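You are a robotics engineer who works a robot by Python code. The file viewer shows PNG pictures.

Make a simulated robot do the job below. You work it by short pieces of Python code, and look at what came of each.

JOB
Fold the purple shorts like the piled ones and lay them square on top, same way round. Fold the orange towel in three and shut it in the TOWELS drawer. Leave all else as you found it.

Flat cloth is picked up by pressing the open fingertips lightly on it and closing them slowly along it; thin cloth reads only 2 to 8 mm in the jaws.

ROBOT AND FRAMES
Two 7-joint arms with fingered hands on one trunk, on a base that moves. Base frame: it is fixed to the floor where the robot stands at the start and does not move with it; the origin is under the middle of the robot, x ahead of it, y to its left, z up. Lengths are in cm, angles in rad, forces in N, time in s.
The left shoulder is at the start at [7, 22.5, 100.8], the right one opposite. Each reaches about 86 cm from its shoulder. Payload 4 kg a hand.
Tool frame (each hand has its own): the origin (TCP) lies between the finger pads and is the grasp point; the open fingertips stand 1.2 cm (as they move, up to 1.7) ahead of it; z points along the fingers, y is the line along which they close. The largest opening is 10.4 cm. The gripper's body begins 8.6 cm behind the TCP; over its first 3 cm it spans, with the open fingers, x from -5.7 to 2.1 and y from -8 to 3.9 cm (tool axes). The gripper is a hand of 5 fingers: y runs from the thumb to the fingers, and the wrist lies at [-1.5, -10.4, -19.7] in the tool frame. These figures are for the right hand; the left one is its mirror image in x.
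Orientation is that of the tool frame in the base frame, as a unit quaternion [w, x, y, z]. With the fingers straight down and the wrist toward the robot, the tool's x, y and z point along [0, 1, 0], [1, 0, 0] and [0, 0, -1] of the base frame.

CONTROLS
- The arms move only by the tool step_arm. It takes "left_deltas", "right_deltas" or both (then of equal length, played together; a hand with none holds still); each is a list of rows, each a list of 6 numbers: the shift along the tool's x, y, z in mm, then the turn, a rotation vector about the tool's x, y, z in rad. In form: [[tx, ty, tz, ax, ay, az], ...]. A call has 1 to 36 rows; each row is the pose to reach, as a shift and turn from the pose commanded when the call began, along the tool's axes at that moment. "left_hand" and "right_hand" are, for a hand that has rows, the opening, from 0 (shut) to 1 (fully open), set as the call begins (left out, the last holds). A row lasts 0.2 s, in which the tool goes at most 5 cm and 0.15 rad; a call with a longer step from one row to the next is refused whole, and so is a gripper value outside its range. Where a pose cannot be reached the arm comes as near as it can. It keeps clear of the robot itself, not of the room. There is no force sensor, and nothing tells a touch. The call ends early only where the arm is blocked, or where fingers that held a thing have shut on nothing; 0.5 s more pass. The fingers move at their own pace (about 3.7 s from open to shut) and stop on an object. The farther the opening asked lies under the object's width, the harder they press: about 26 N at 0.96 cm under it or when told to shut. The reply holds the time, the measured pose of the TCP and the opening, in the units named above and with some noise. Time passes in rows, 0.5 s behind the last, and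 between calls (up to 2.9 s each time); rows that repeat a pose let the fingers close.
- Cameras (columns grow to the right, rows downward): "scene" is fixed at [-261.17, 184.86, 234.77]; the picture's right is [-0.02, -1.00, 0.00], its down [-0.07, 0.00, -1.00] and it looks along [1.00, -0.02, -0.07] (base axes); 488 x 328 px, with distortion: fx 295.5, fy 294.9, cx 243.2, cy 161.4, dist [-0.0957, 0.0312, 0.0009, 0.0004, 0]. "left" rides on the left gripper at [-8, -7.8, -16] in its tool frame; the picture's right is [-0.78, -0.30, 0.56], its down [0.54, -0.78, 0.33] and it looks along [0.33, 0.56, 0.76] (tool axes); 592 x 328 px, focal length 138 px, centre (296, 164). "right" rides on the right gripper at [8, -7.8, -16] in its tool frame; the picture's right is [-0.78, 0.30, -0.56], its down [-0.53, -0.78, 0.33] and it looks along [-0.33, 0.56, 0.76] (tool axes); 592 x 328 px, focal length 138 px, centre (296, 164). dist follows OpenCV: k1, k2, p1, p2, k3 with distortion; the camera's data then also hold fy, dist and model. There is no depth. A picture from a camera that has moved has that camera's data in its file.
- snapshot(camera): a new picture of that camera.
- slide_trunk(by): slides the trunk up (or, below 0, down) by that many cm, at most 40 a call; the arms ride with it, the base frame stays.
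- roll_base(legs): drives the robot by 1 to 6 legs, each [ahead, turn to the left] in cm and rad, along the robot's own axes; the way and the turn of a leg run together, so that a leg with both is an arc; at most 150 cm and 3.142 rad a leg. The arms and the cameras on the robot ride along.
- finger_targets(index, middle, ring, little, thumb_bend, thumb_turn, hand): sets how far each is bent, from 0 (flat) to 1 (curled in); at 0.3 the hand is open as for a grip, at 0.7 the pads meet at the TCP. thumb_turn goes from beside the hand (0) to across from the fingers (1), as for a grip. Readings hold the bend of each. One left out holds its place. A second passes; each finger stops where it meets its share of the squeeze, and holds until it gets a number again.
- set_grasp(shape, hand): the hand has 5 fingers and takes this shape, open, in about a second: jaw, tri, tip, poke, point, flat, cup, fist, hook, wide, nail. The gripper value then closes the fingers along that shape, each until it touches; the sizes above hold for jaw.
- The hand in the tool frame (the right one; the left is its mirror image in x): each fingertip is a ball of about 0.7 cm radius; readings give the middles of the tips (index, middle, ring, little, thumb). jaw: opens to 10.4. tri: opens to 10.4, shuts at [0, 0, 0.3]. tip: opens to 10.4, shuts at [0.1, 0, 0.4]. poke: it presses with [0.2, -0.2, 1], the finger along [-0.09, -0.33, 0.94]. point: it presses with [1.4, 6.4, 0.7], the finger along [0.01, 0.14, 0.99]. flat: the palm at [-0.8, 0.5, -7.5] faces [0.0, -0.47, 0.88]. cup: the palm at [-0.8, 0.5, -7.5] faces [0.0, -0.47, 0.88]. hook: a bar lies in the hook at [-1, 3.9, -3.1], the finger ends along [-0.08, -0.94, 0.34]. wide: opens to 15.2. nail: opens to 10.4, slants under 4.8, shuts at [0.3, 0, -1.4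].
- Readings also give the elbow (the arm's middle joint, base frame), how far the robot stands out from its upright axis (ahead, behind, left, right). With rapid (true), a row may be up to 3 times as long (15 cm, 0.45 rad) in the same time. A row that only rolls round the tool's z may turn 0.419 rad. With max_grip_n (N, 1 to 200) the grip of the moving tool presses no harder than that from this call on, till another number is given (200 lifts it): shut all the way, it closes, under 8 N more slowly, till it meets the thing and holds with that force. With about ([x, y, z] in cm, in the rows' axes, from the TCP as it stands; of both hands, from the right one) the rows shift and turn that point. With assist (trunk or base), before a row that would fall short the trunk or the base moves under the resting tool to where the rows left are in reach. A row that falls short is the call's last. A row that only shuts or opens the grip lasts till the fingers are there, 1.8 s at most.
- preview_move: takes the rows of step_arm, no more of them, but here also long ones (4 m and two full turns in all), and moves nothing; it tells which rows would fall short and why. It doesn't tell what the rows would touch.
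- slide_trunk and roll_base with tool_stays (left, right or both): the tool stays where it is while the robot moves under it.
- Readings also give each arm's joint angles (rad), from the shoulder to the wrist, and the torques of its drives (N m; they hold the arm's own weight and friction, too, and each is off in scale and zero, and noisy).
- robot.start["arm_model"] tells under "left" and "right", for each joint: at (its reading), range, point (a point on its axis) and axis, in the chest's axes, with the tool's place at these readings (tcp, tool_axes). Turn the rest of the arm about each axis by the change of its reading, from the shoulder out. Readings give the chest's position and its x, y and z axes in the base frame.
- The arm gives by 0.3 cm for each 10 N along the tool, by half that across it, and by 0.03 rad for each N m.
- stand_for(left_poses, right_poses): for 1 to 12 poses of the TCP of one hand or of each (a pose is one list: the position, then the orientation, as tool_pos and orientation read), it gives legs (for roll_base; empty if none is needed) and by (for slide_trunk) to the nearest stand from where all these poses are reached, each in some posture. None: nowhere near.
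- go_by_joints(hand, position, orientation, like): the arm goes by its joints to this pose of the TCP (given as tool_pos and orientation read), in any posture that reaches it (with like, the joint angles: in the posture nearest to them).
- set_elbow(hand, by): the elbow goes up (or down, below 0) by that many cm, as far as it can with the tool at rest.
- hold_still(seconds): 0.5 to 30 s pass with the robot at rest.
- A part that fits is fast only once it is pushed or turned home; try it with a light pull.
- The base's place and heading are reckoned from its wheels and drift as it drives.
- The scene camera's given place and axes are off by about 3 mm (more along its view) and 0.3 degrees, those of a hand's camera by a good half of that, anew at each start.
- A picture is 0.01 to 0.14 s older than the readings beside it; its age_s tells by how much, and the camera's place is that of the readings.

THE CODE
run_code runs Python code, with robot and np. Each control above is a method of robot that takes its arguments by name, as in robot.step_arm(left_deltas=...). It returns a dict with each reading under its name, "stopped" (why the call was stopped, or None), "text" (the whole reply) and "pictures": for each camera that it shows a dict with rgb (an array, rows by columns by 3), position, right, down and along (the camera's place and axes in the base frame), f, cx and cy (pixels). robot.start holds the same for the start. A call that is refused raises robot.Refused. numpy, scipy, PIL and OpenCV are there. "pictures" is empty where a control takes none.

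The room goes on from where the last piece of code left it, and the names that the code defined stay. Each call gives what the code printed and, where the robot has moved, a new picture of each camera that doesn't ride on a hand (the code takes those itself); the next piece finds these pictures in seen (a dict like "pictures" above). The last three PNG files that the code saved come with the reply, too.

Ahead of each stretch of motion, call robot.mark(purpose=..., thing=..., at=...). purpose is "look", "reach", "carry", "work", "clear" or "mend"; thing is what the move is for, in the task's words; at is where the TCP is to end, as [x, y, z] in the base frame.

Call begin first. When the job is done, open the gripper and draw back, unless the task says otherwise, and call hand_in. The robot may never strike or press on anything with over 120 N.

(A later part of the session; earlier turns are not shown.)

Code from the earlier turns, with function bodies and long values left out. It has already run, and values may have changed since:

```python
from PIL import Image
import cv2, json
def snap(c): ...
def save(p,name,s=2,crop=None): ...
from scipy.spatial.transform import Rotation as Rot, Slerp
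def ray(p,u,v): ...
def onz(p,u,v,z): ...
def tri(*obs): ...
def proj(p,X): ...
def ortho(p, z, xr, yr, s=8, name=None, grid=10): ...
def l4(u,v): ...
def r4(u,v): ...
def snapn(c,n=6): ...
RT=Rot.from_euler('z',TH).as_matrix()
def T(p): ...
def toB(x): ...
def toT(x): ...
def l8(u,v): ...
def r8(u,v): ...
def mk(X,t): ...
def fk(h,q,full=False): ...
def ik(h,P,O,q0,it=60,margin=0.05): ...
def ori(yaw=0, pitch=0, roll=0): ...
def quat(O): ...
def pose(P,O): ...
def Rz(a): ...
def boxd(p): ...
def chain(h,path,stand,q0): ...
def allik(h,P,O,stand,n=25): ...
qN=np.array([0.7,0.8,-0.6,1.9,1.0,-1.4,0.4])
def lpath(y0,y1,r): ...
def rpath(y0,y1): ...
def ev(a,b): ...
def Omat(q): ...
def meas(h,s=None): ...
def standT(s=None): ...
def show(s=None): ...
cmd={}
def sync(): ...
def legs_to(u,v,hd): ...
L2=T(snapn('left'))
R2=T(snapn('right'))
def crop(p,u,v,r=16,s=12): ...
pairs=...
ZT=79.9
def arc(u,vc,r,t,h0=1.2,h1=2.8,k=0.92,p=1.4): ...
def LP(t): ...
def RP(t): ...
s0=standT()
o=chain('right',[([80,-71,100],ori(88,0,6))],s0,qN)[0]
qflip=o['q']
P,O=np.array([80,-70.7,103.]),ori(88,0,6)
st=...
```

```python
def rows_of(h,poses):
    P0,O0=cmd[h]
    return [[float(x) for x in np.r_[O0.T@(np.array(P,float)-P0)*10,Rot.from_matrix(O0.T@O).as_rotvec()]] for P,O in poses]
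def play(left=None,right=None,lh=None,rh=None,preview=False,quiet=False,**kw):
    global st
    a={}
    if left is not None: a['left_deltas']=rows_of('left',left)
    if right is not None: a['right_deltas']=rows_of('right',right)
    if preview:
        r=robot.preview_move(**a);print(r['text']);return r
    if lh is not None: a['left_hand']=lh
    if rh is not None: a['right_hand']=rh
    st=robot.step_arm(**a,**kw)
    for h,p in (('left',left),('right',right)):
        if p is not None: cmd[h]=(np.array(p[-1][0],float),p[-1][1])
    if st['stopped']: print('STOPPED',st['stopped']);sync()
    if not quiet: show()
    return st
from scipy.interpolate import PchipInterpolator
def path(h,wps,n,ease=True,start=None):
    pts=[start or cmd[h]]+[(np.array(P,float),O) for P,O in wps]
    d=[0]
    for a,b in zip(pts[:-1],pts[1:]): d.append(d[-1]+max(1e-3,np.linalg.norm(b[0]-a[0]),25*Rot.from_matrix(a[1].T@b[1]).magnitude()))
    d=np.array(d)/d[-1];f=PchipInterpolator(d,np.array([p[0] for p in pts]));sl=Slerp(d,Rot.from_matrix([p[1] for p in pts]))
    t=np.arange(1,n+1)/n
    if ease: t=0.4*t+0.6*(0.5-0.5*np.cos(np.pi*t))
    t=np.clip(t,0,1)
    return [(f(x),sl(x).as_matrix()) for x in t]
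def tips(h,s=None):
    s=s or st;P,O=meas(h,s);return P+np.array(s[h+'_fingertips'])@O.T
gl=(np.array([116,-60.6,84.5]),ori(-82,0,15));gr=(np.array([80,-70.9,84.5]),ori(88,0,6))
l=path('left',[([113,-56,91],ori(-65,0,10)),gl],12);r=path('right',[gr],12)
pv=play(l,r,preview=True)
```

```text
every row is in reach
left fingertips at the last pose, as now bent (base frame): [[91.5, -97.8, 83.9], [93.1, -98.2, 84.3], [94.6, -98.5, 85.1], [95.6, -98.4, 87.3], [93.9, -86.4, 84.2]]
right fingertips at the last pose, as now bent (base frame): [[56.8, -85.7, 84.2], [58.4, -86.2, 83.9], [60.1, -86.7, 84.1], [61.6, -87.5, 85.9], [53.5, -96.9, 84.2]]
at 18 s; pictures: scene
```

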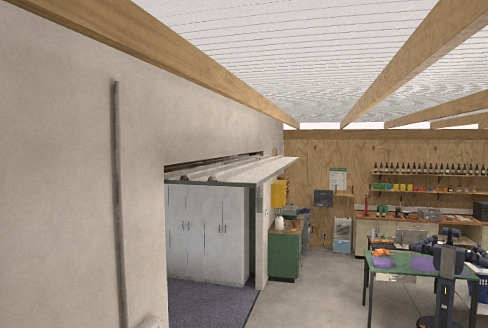

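```python
play(l,r,lh=0.52,rh=0.52)
for h in ('left','right'): print(st[h+'_fingertips']);print(tips(h));print(st[h+'_joint torques'])
L3=T(snapn('left'));R3=T(snapn('right'))
def annot(p,h,z=ZT,s=4,box=(196,84,396,264)):
    im=cv2.resize(p['rgb'][box[1]:box[3],box[0]:box[2]],None,fx=s,fy=s,interpolation=cv2.INTER_CUBIC)
    for X in tips(h):
        for Y,c in ((X,(255,255,0)),([X[0],X[1],z],(255,0,0))):
            u,v,_=proj(p,Y);cv2.circle(im,(int((u-box[0]+.5)*s),int((v-box[1]+.5)*s)),3,c,-1)
    return im
Image.fromarray(np.hstack([annot(L3,'left'),annot(R3,'right')])).save('a.png')
Image.fromarray(np.hstack([ortho(L3,80.6,(100,130),(-75,-45),20,grid=5),ortho(R3,80.6,(68,98),(-80,-50),20,grid=5)])).save('b.png')
```

```text
t 21.2 stopped None stand [ 45.7 -36.9 -21.9 111.3]
left [116.01 -60.61  84.39] y [ 0.14 -0.99  0.  ] z [ 0.25  0.03 -0.97] w 5.32 q [ 1.24  0.17 -1.04  0.84  1.14 -1.   -0.61] elb [ 91. -27. 102.]
right [ 80.06 -70.93  84.4 ] y [0.04 1.   0.  ] z [-0.11  0.   -0.99] w 5.28 q [ 0.87  0.78 -0.8   1.7   1.75 -1.68 -1.09] elb [ 54. -88.  97.]
[[-0.48, 3.45, 0.38], [1.08, 3.4, 0.32], [2.74, 3.48, -0.03], [4.15, 3.68, -1.17], [0.03, -3.34, 0.37]]
[[116.12 -64.08  83.9 ]
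 [117.59 -63.83  84.36]
 [119.1  -63.7   85.13]
 [120.19 -63.75  86.59]
 [115.68 -57.29  84.04]]
[20.28, -1.46, 3.67, 2.52, -0.03, 0.97, 0.0]
[[0.6, 3.35, 0.39], [-1.07, 3.44, 0.38], [-2.69, 3.52, -0.02], [-4.21, 3.63, -1.18], [-0.03, -3.39, 0.32]]
[[ 79.55 -67.56  84.08]
 [ 81.22 -67.53  83.91]
 [ 82.87 -67.52  84.14]
 [ 84.51 -67.48  85.13]
 [ 79.92 -74.32  84.08]]
[14.76, 3.7, 9.88, 2.34, 0.92, 0.31, -0.01]
at 21 s; pictures: scene, a.png, b.png
```

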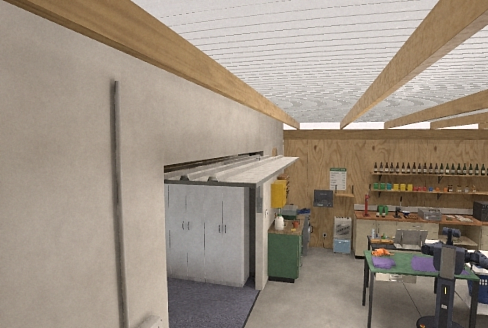

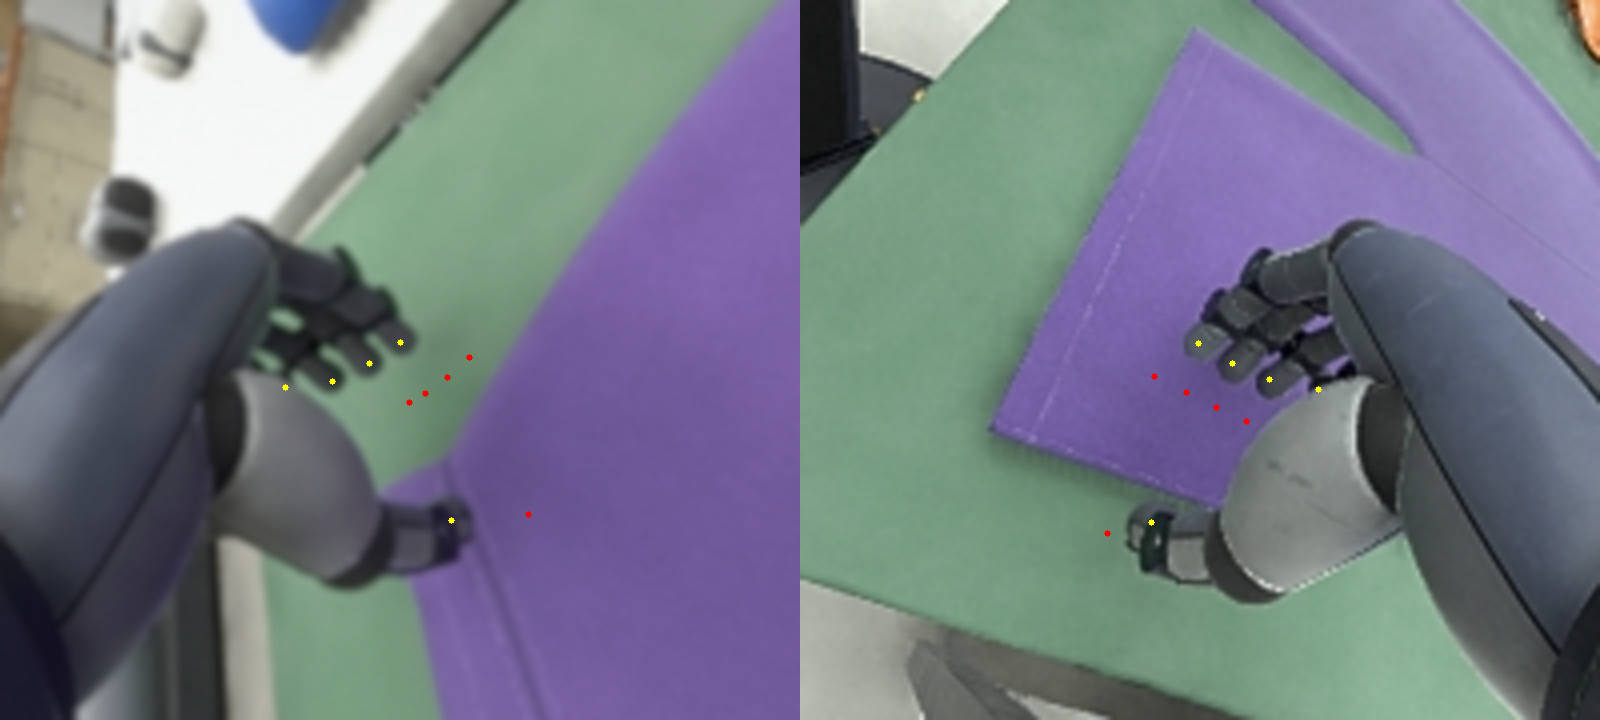

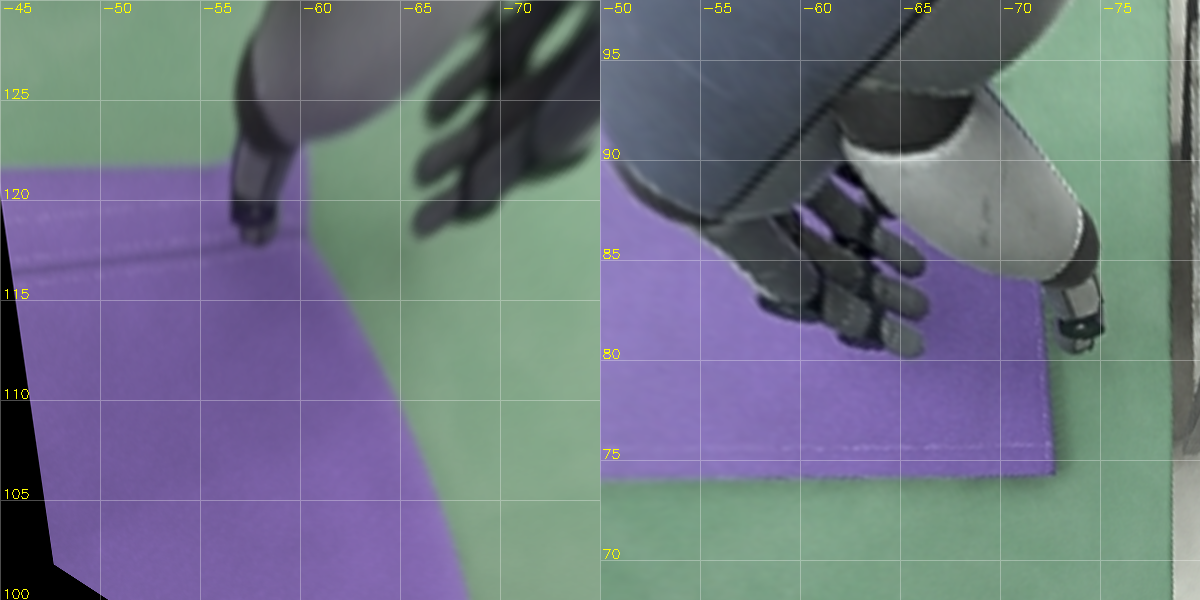

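```python
def force(h,s1,s0):
    q=np.array(s1[h+'_joint angles']);P,O,pts,axs=fk(h,q,True)
    J=np.cross(axs,(P-pts)/100);dt=np.array(s1[h+'_joint torques'])-np.array(s0[h+'_joint torques'])
    F=np.linalg.lstsq(J,-dt,rcond=None)[0];return Rz(standT(s1)[2])@F
s_free=st
gl=(np.array([116.2,-60.6,81.1]),ori(-82,-2,15));gr=(np.array([80,-71.2,81.0]),ori(88,3,6))
robot.mark(purpose="reach",thing="purple shorts",at=list(toB(gr[0])))
play(path('left',[gl],5),path('right',[gr],5))
for h in ('left','right'): print(h,meas(h)[0]-cmd[h][0],force(h,st,s_free),st[h+'_fingertips']);print(tips(h)[:,2])
L3=T(snapn('left',3));R3=T(snapn('right',3))
Image.fromarray(np.hstack([annot(L3,'left'),annot(R3,'right')])).save('a.png')
```

```text
t 22.7 stopped None stand [ 45.7 -36.9 -21.9 111.4]
left [116.18 -60.67  81.46] y [ 0.14 -0.99 -0.02] z [ 0.26  0.06 -0.96] w 5.28 q [ 1.22  0.12 -1.05  0.74  1.13 -0.96 -0.67] elb [ 91. -28. 101.]
right [ 79.98 -71.17  81.33] y [0.04 1.   0.05] z [-0.1   0.05 -0.99] w 5.32 q [ 0.81  0.77 -0.8   1.64  1.75 -1.64 -1.19] elb [ 53. -88.  95.]
left [-0.02 -0.07  0.36] [-0.15 -0.19  6.2 ] [[-0.57, 3.26, 0.39], [1.08, 3.4, 0.32], [2.74, 3.48, -0.03], [4.15, 3.68, -1.17], [0.03, -3.34, 0.37]]
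[80.86 81.35 82.12 83.59 81.19]
right [-0.02  0.03  0.33] [ 1.88 -0.63  8.89] [[0.6, 3.35, 0.39], [-1.07, 3.44, 0.38], [-2.69, 3.52, -0.02], [-4.21, 3.63, -1.18], [-0.03, -3.39, 0.32]]
[81.16 81.   81.23 82.23 80.85]
at 23 s; pictures: scene, a.png
```

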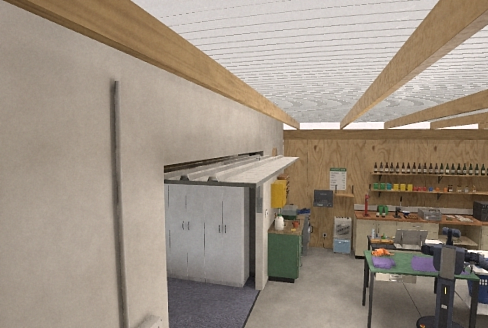

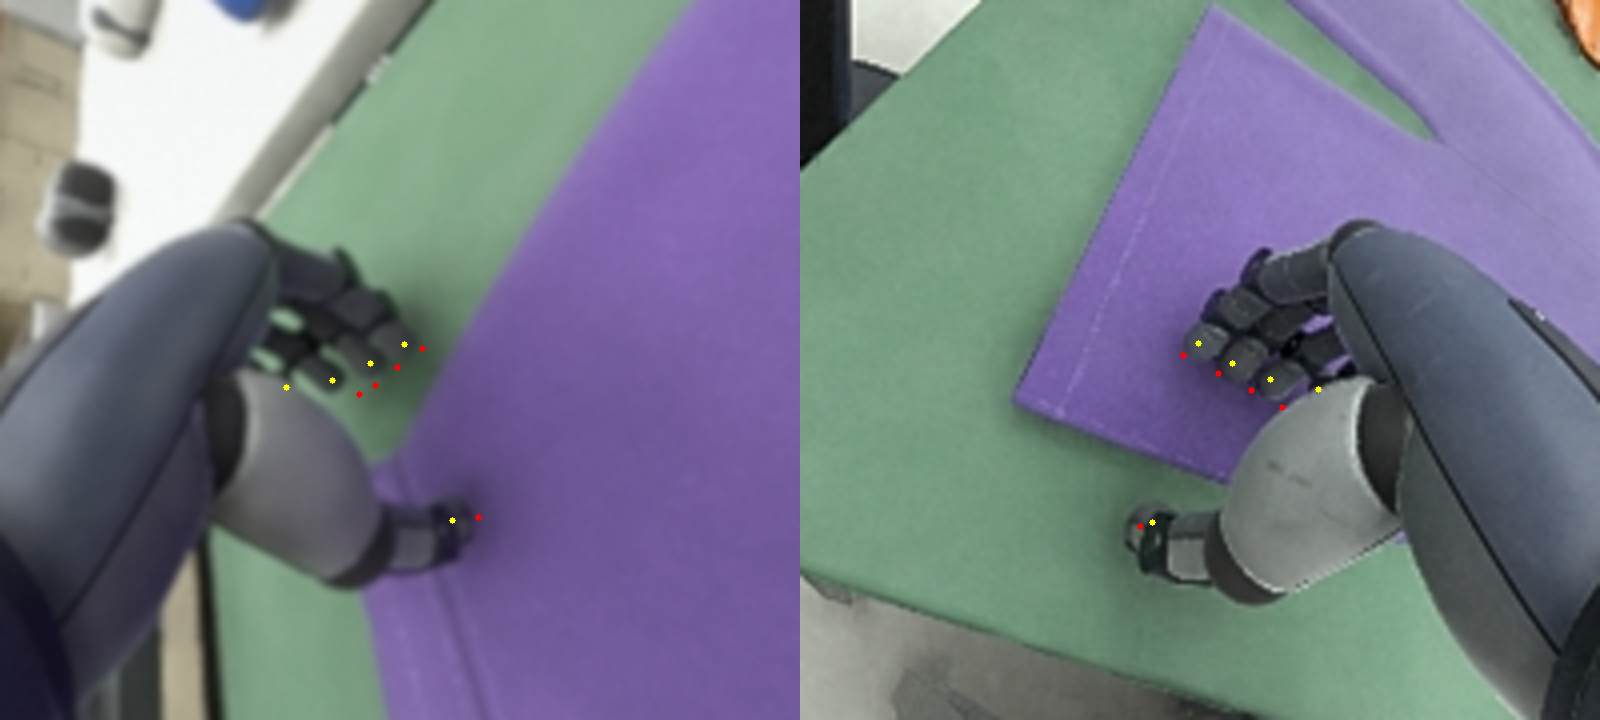

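```python
ZT=80.15
gl2=(gl[0]-2.4*gl[1][:,1]*[1,1,0]+[0,0,0.1],ori(-82,-1,15));gr2=(gr[0]+2.4*gr[1][:,1]*[1,1,0]+[0,0,0.1],ori(88,1,6))
l=path('left',[gl2],10,False);r=path('right',[gr2],10,False)
play(l+[gl2]*2,r+[gr2]*2,lh=0,rh=0)
def look(n=3,hands=('left','right'),name='a.png',s=4):
    out={h:T(snapn(h,n)) for h in hands}
    Image.fromarray(np.hstack([annot(out[h],h,ZT,s) for h in hands])).save(name);return out
for h in ('left','right'): print(h,meas(h)[0]-cmd[h][0],force(h,st,s_free),st[h+'_fingertips'])
V=look()
```

```text
t 25.6 stopped None stand [ 45.7 -36.9 -21.9 111.3]
left [115.84 -58.36  81.4 ] y [ 0.14 -0.99 -0.01] z [ 0.26  0.05 -0.97] w 0.7 q [ 1.19  0.23 -1.08  0.9   1.14 -0.96 -0.6 ] elb [ 91. -25. 100.]
right [ 80.08 -68.73  81.26] y [0.04 1.   0.02] z [-0.11  0.02 -0.99] w 0.49 q [ 0.81  0.74 -0.82  1.7   1.71 -1.61 -1.11] elb [ 54. -87.  95.]
left [-0.02 -0.14  0.2 ] [ 2.35 -2.41  2.98] [[-0.57, 3.82, 0.25], [1.07, 0.13, 0.45], [2.77, 0.07, 0.11], [4.15, 0.16, -1.17], [-0.01, -0.4, 0.25]]
right [-0.    0.07  0.16] [ 1.74 -0.48  5.15] [[0.48, -0.52, 0.11], [-1.12, 0.26, 0.25], [-2.67, -0.04, 0.03], [-4.22, 0.17, -1.19], [-0.07, -1.31, 0.1]]
at 26 s; pictures: scene, a.png
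```

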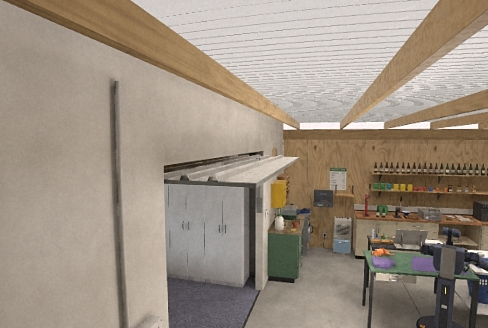

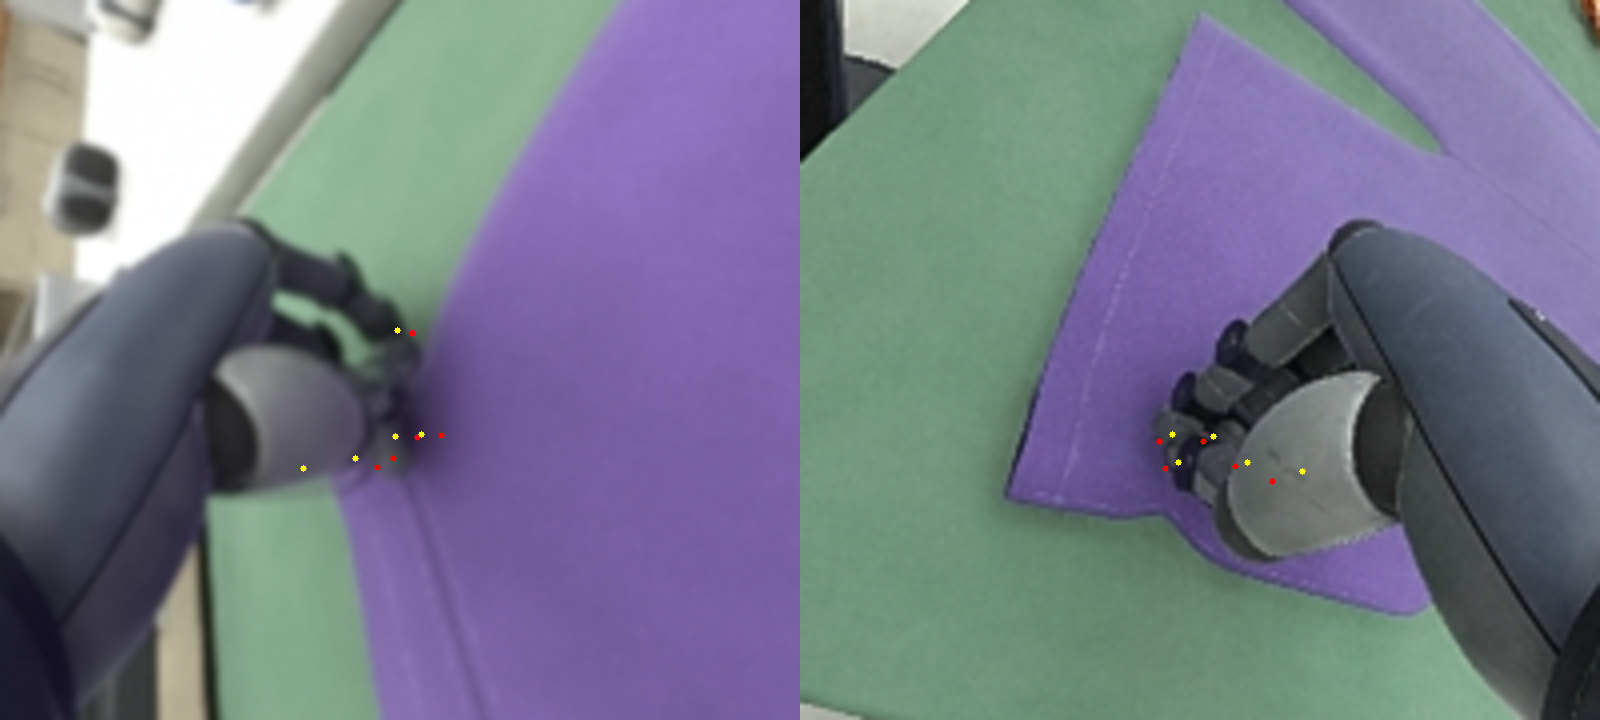

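```python
robot.mark(purpose="work",thing="purple shorts",at=list(toB([80,-66.5,86])))
play(path('left',[(gl2[0]+[0,1.5,4],gl2[1])],5),path('right',[(gr2[0]+[0,2,5],gr2[1])],5))
for h in ('left','right'): print(h,meas(h)[0]-cmd[h][0],force(h,st,s_free),st[h+'_fingertips'])
V=look();save(V['left'],'l.png');save(V['right'],'r.png')
```

```text
STOPPED stopped in row 1 (left hand): the held thing left the tool; the commanded pose is now the measured one
t 26.8 stopped stopped in row 1 (left hand): the held thing left the tool; the commanded pose is now the measured one stand [ 45.7 -36.9 -21.9 111.3]
left [115.92 -58.08  81.48] y [ 0.14 -0.99 -0.02] z [ 0.26  0.06 -0.97] w 0.0 q [ 1.19  0.24 -1.08  0.91  1.14 -0.97 -0.6 ] elb [ 91. -24. 100.]
right [ 80.15 -68.61  81.55] y [0.04 1.   0.02] z [-0.11  0.02 -0.99] w 0.0 q [ 0.81  0.74 -0.82  1.7   1.71 -1.62 -1.09] elb [ 54. -87.  95.]
left [0. 0. 0.] [ 0.02 -1.35  0.56] [[-0.58, 2.68, 0.38], [0.98, -0.9, -0.08], [2.69, 0.8, 0.08], [4.31, 0.99, -1.21], [-0.26, 2.34, -0.63]]
right [0. 0. 0.] [ 0.41 -1.2   0.05] [[0.52, -0.19, 0.36], [-1.21, -0.38, 0.13], [-2.67, -0.04, 0.03], [-4.22, 0.17, -1.19], [-0.23, -0.72, 0.02]]
at 27 s; pictures: scene, a.png, l.png, r.png
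```

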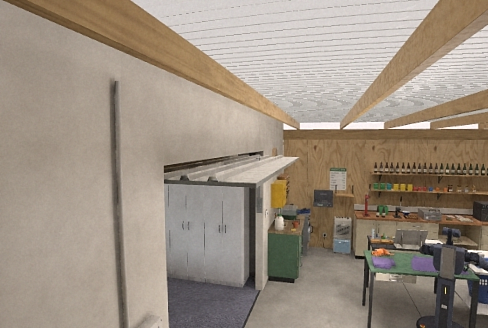

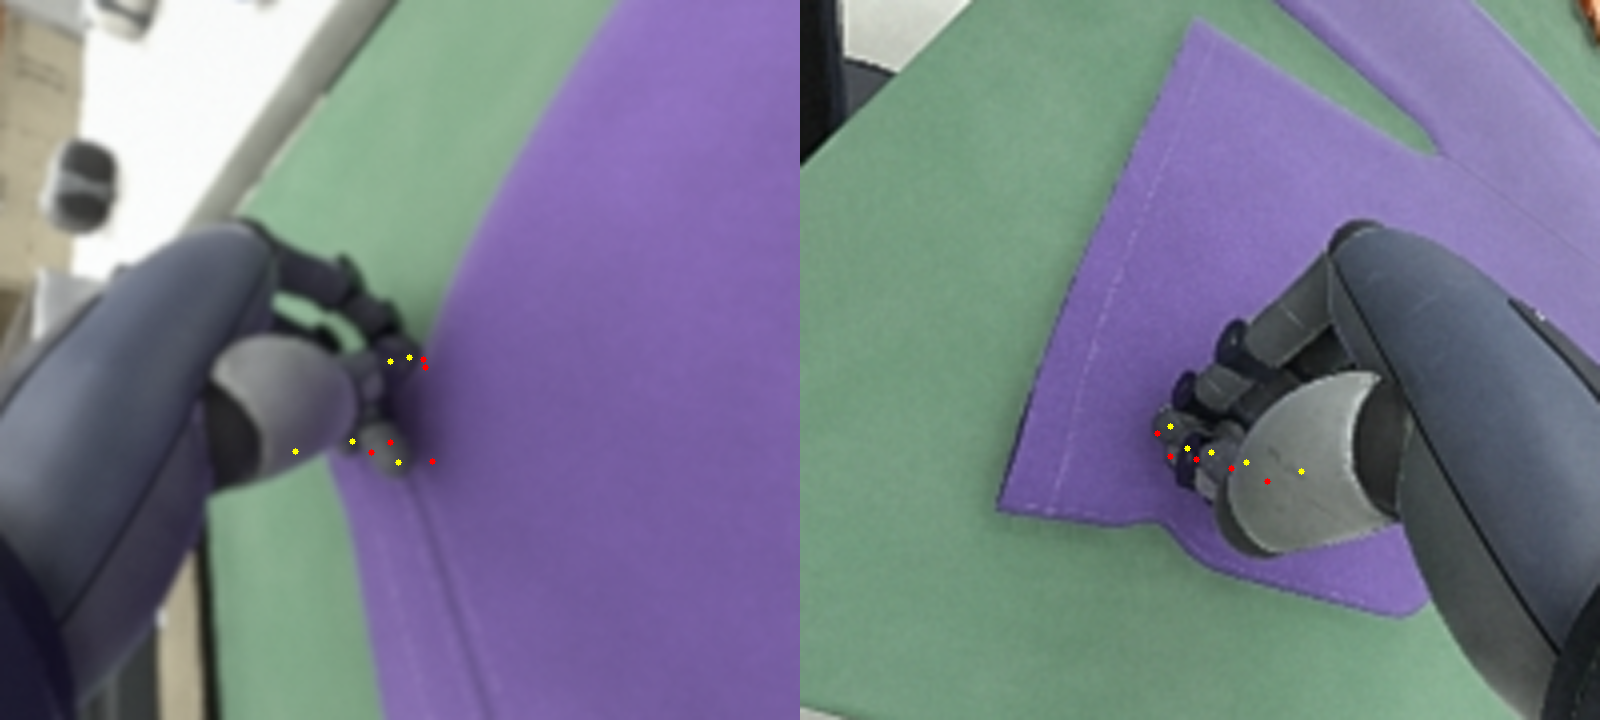

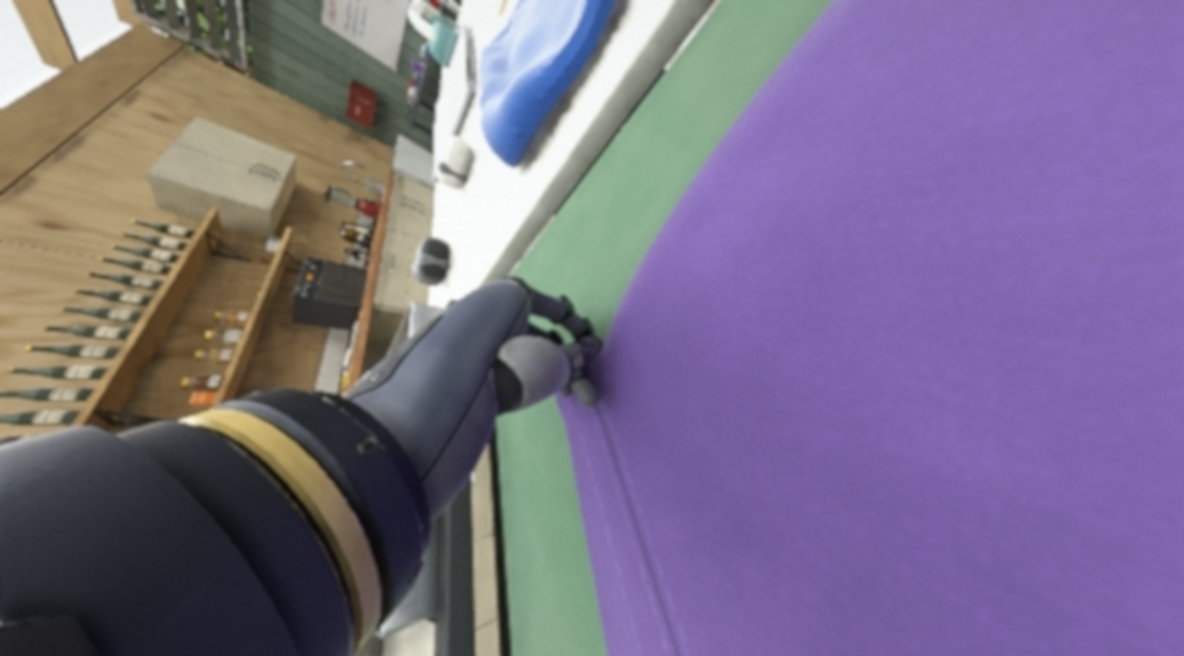

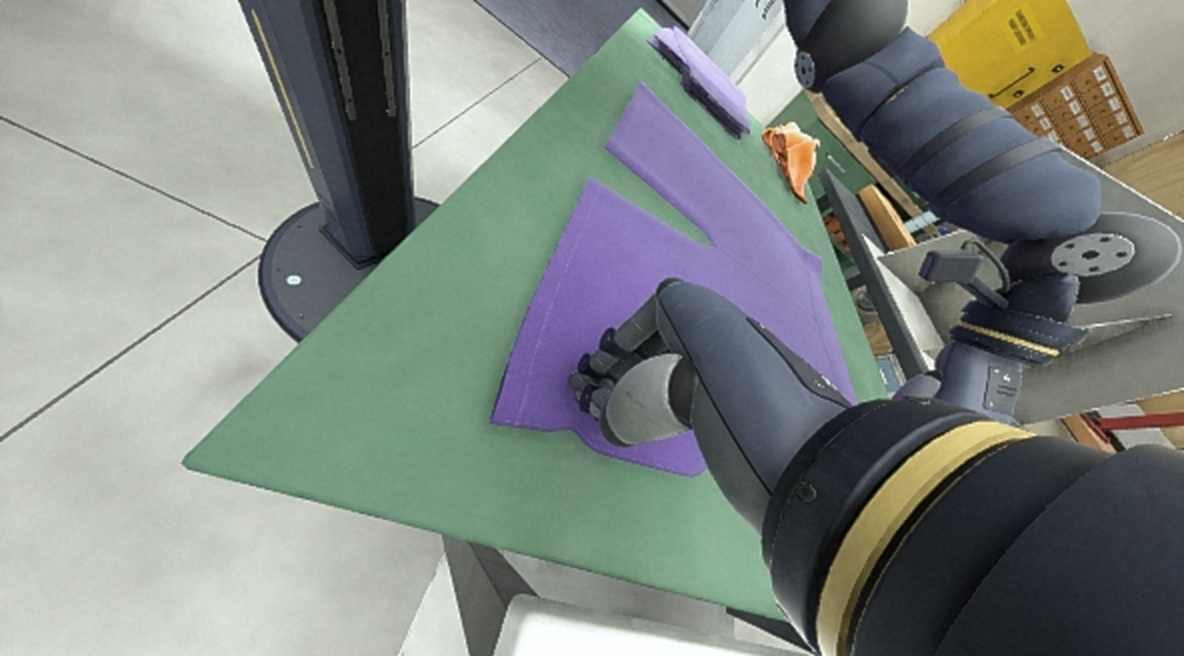

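```python
robot.mark(purpose="mend",thing="purple shorts",at=list(toB([80,-67.5,85])))
play(path('left',[(np.array([116,-58.5,84]),ori(-82,0,15))],6),path('right',[(gr2[0]+[0,1.2,3.8],gr2[1])],6),lh=0.55)
for h in ('left','right'): print(h,meas(h)[0]-cmd[h][0],force(h,st,s_free),st[h+'_fingertips'])
V=look();save(V['right'],'r.png')
```

```text
t 28.5 stopped None stand [ 45.7 -36.9 -21.9 111.3]
left [115.95 -58.45  84.03] y [ 0.14 -0.99 -0.  ] z [ 0.25  0.04 -0.97] w 5.77 q [ 1.22  0.24 -1.06  0.93  1.15 -1.   -0.58] elb [ 92. -24. 101.]
right [ 80.03 -67.61  84.95] y [0.03 1.   0.02] z [-0.1   0.02 -0.99] w 0.03 q [ 0.86  0.74 -0.8   1.76  1.75 -1.65 -1.02] elb [ 55. -87.  96.]
left [-0.05  0.05  0.03] [-1.72  1.54  0.89] [[-0.64, 3.58, 0.36], [1.08, 3.61, 0.44], [2.81, 3.62, -0.01], [4.22, 3.85, -1.25], [-0.01, -3.75, 0.3]]
right [-0.05 -0.    0.05] [-0.15 -0.5   1.16] [[0.71, 0.37, 0.4], [-1.13, 0.33, 0.43], [-2.68, 0.48, -0.01], [-4.15, 0.63, -1.24], [-0.03, -1.1, 0.25]]
at 28 s; pictures: scene, a.png, r.png
```

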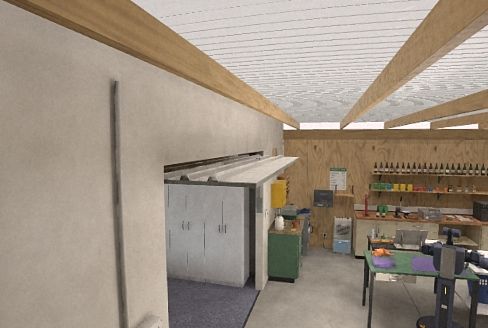

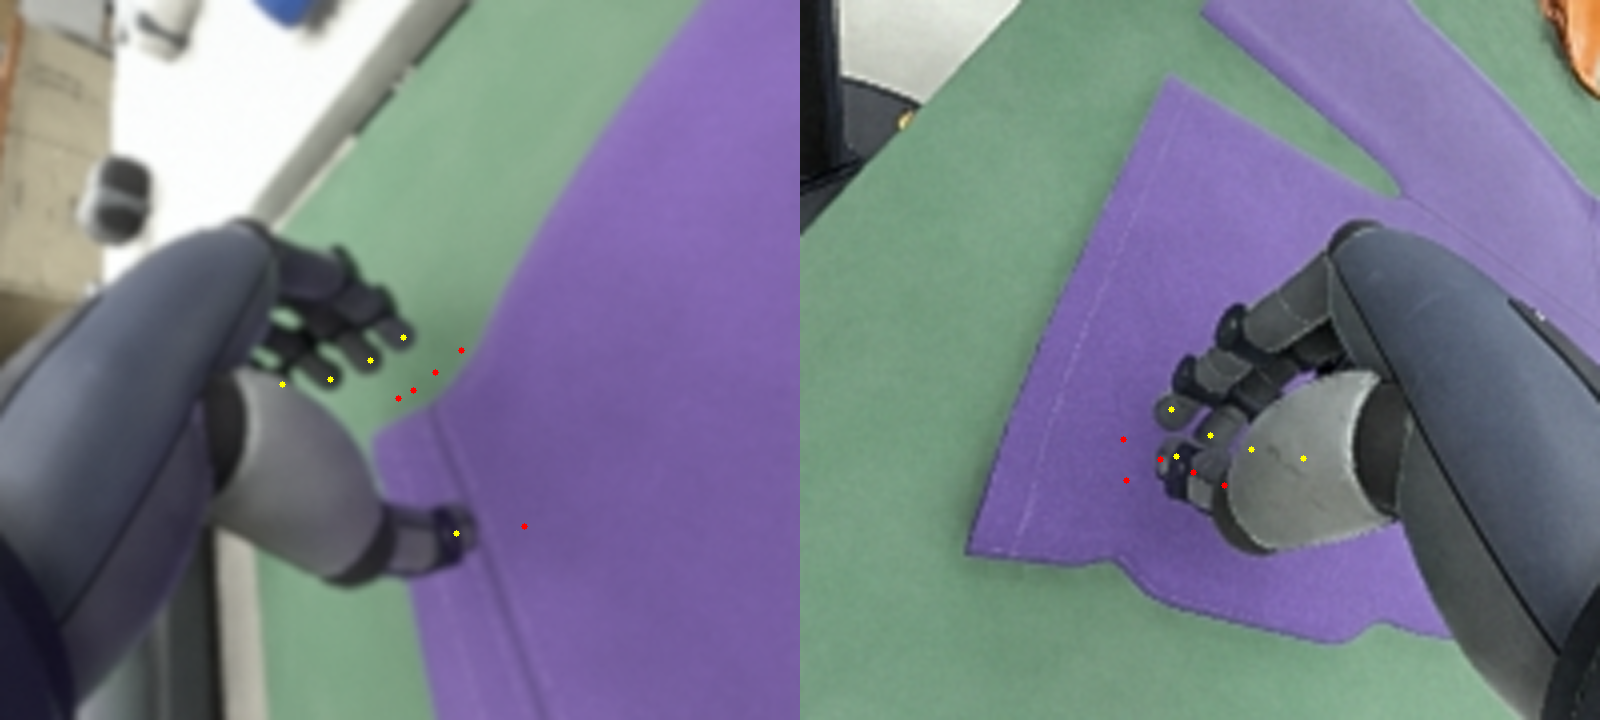

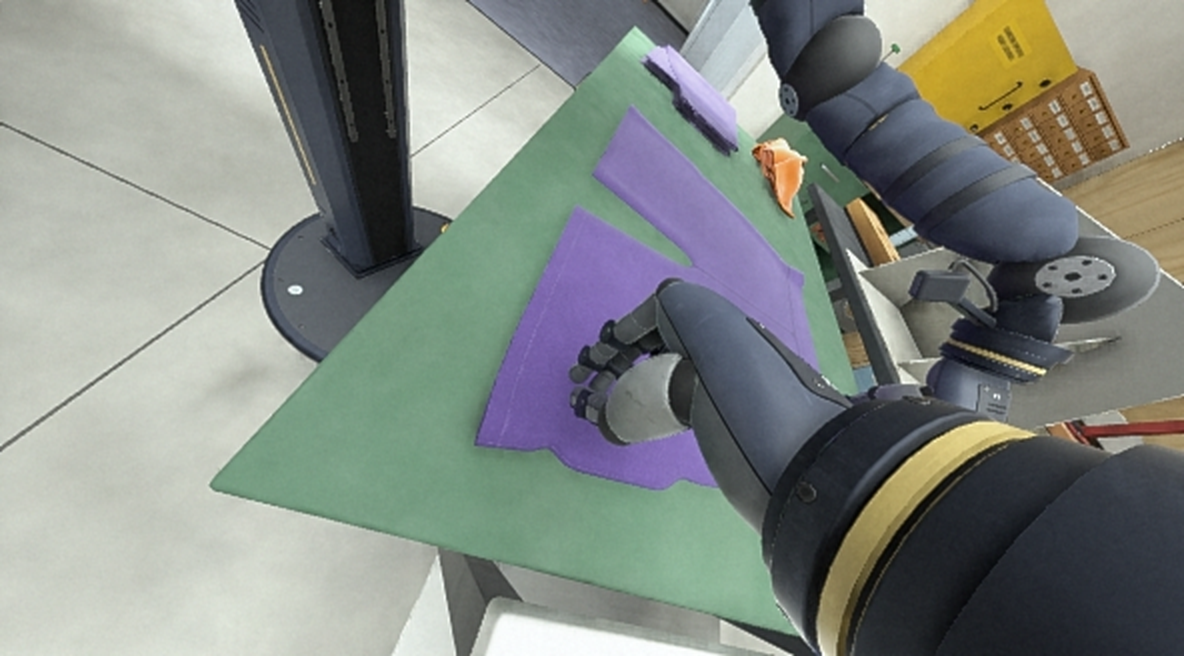

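```python
robot.mark(purpose="mend",thing="purple shorts",at=list(toB([81.5,-66.5,81.2])))
O=ori(88,0.5,2)
play(right=path('right',[(np.array([81.5,-66.5,83.5]),O)],9)+[(np.array([81.5,-66.5,83.]),O)]*2,rh=0.72,quiet=True)
s_free=st
play(right=path('right',[(np.array([81.5,-66.5,81.12]),O)],4),quiet=True)
def rep(h): print(h,'w',st[h+'_width'],'err',meas(h)[0]-cmd[h][0],'F',force(h,st,s_free),'tips',tips(h)[[0,1,2,4]].round(2).tolist())
rep('right');A=T(snapn('right',3));ia=annot(A,'right',ZT)
play(right=[cmd['right']]*4,rh=0.35,quiet=True)
rep('right');B=T(snapn('right',3));ib=annot(B,'right',ZT)
Image.fromarray(np.hstack([ia,ib])).save('a.png')
```

```text
right w 7.56 err [-0.04  0.04  0.19] F [ 0.48 -0.43  4.53] tips [[81.05, -61.97, 80.98], [82.7, -62.12, 80.97], [84.42, -62.05, 81.15], [81.29, -70.94, 80.99]]
right w 2.34 err [0.01 0.15 0.22] F [2.06 1.9  4.35] tips [[80.92, -64.88, 81.08], [82.56, -64.52, 80.86], [84.39, -65.01, 81.26], [81.46, -68.12, 81.15]]
at 34 s; pictures: scene, a.png
```

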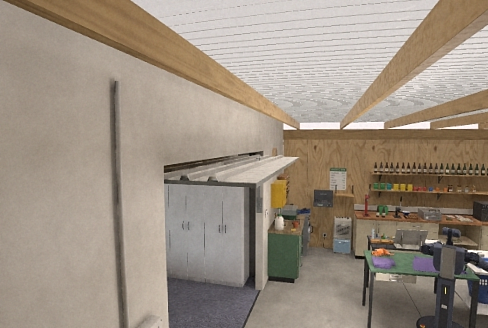

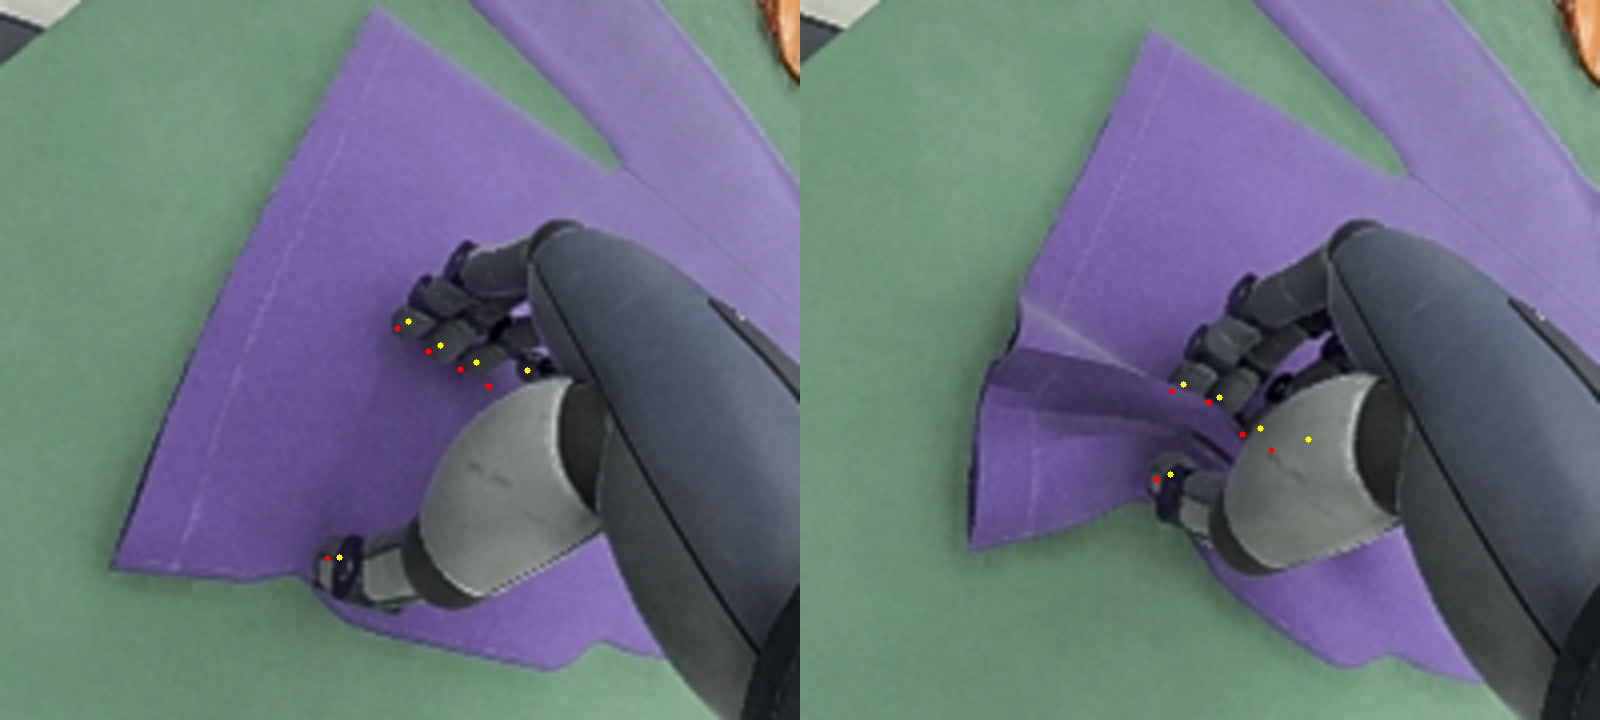

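```python
OL=ori(-80,0,4)
l=path('left',[(np.array([116,-56.2,83.0]),OL)],7);pv=play(l,preview=True)
play(left=l,right=[cmd['right']]*7,lh=0.68,rh=0,quiet=True)
rep('right');rep('left');V=look()
Image.fromarray(np.hstack([ortho(V['left'],80.6,(100,130),(-75,-45),20,grid=5),ortho(V['right'],80.6,(68,98),(-80,-50),20,grid=5)])).save('b.png')
```

```text
every row is in reach
left fingertips at the last pose, as now bent (base frame): [[93.2, -91.4, 82.6], [94.9, -91.7, 82.7], [96.5, -91.9, 83.2], [97.8, -92.2, 84.5], [94.7, -84.3, 82.7]]
right w 0.63 err [-0.07  0.14  0.3 ] F [0.28 1.67 6.41] tips [[81.18, -65.28, 81.0], [82.64, -65.48, 81.07], [84.25, -65.84, 81.15], [81.25, -66.95, 81.37]]
left w 7.31 err [-0.08  0.04  0.11] F [ 1.19 -1.05 -1.17] tips [[115.97, -60.4, 82.76], [117.74, -60.13, 82.71], [119.4, -59.99, 83.27], [115.25, -51.8, 82.89]]
at 36 s; pictures: scene, a.png, b.png
```

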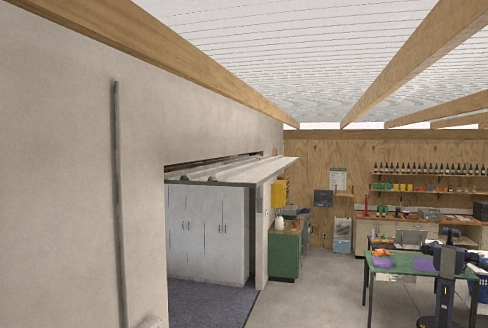

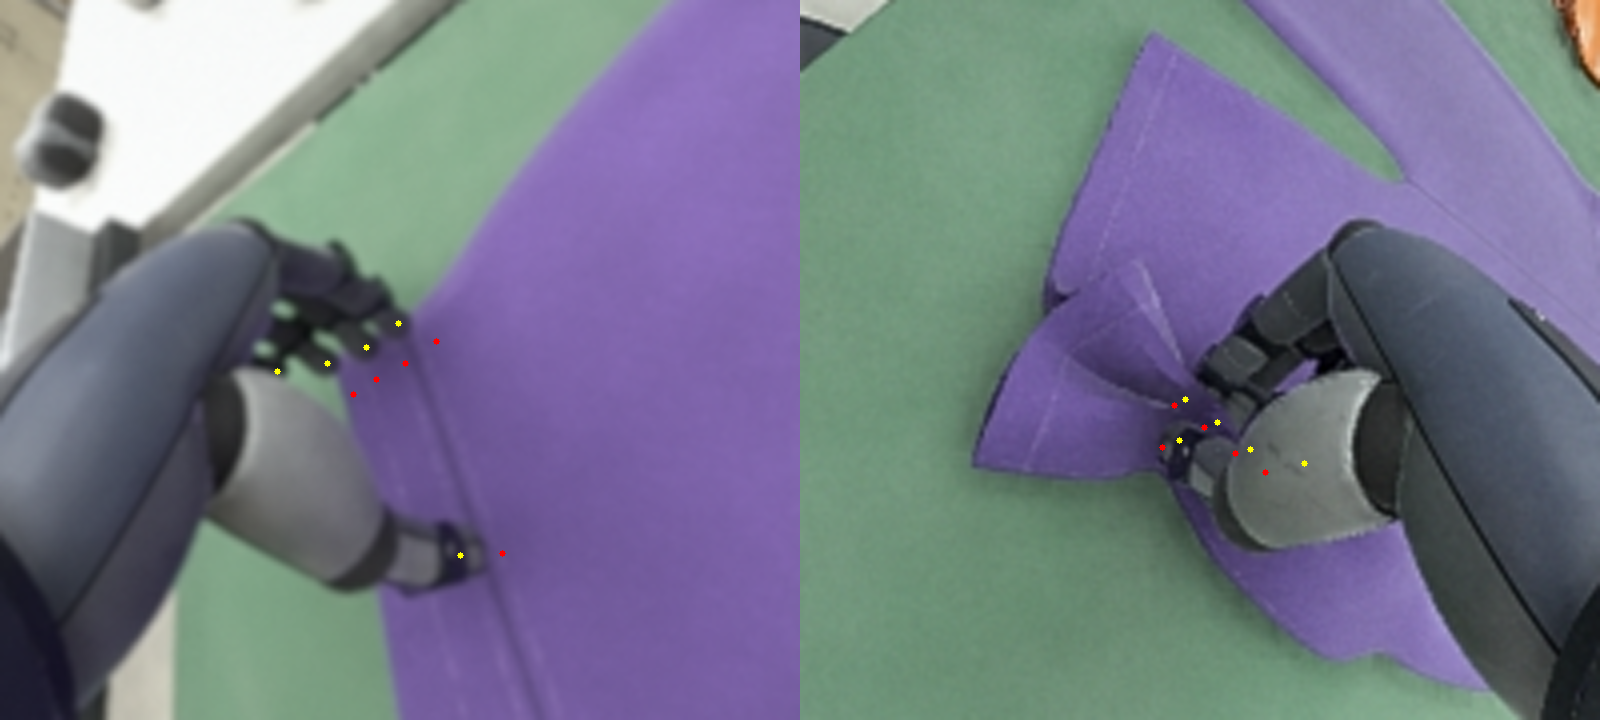

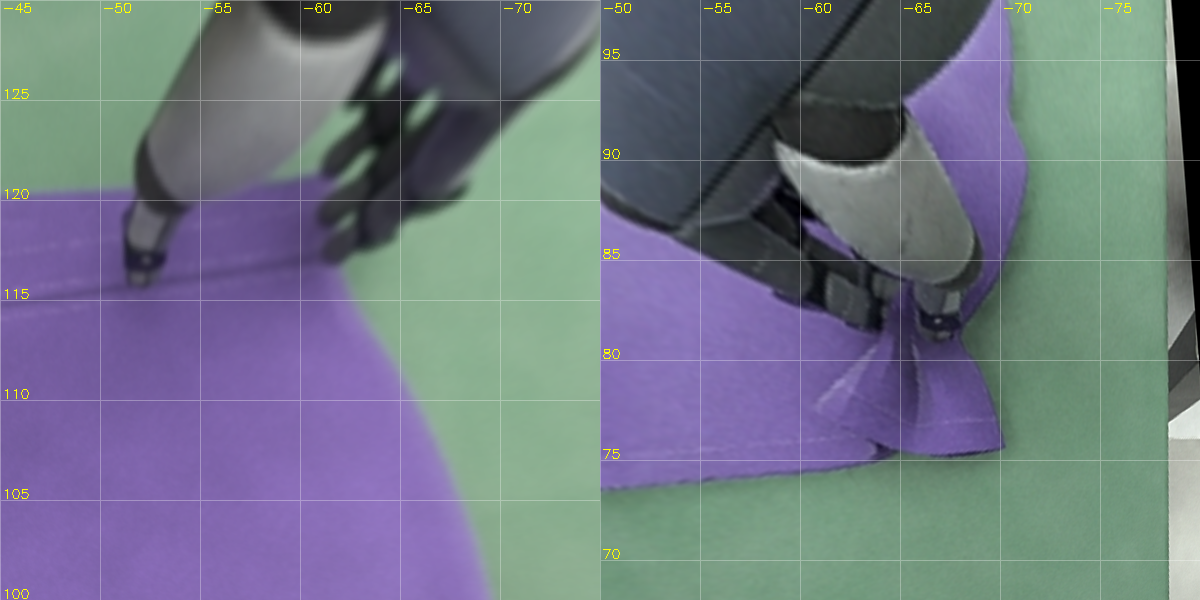

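```python
s_free=st
OL=ori(-80,1,4)
robot.mark(purpose="mend",thing="purple shorts",at=list(toB([115.8,-56.6,81.1])))
play(left=path('left',[(np.array([115.8,-56.6,81.12]),OL)],4),quiet=True);rep('left')
play(left=[cmd['left']]*12,lh=0,quiet=True);rep('left')
V=look()
```

```text
left w 6.58 err [-0.06  0.07  0.28] F [-0.41  0.59  3.45] tips [[115.94, -60.42, 80.97], [117.49, -60.29, 81.32], [119.21, -59.71, 81.73], [115.07, -52.69, 80.98]]
left w 0.63 err [-0.15 -0.01  0.32] F [-1.79 -0.87  4.44] tips [[115.72, -58.04, 81.0], [116.95, -57.46, 81.09], [118.5, -56.56, 81.67], [115.4, -56.52, 81.56]]
at 42 s; pictures: scene, a.png
```

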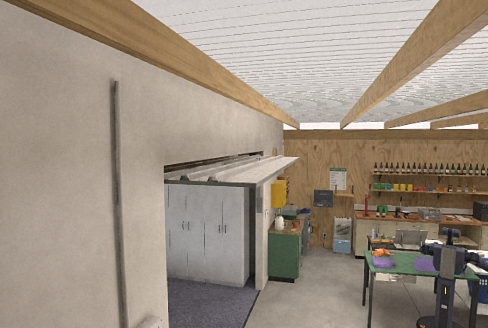

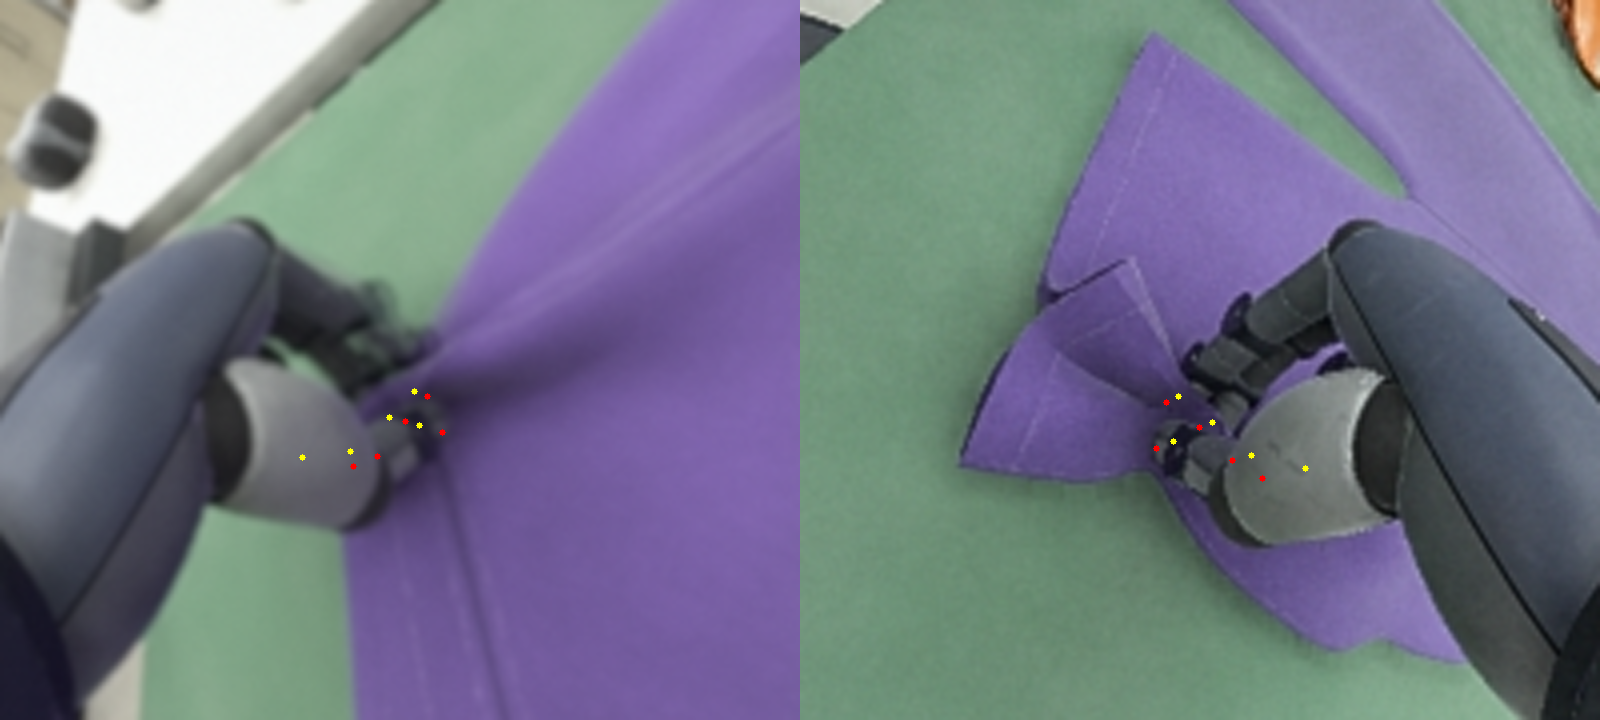

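```python
Image.fromarray(np.hstack([ortho(V['left'],80.6,(65,130),(-78,0),9,grid=5),ortho(V['right'],80.6,(65,130),(-78,0),9,grid=5)])).save('b.png')
save(V['right'],'r.png',4,(220,0,480,260))
show()
```

```text
t 41.0 stopped None stand [ 45.7 -36.9 -21.9 111.3]
left [115.65 -56.61  81.44] y [ 0.17 -0.98  0.02] z [ 0.07 -0.01 -1.  ] w 0.63 q [ 1.19  0.23 -0.97  0.78  1.3  -1.05 -0.7 ] elb [ 91. -25. 100.]
right [ 81.52 -66.36  81.51] y [0.03 1.   0.01] z [-0.03  0.01 -1.  ] w 0.21 q [ 0.8   0.71 -0.82  1.75  1.65 -1.56 -1.08] elb [ 54. -86.  94.]
at 42 s; pictures: b.png, r.png
```

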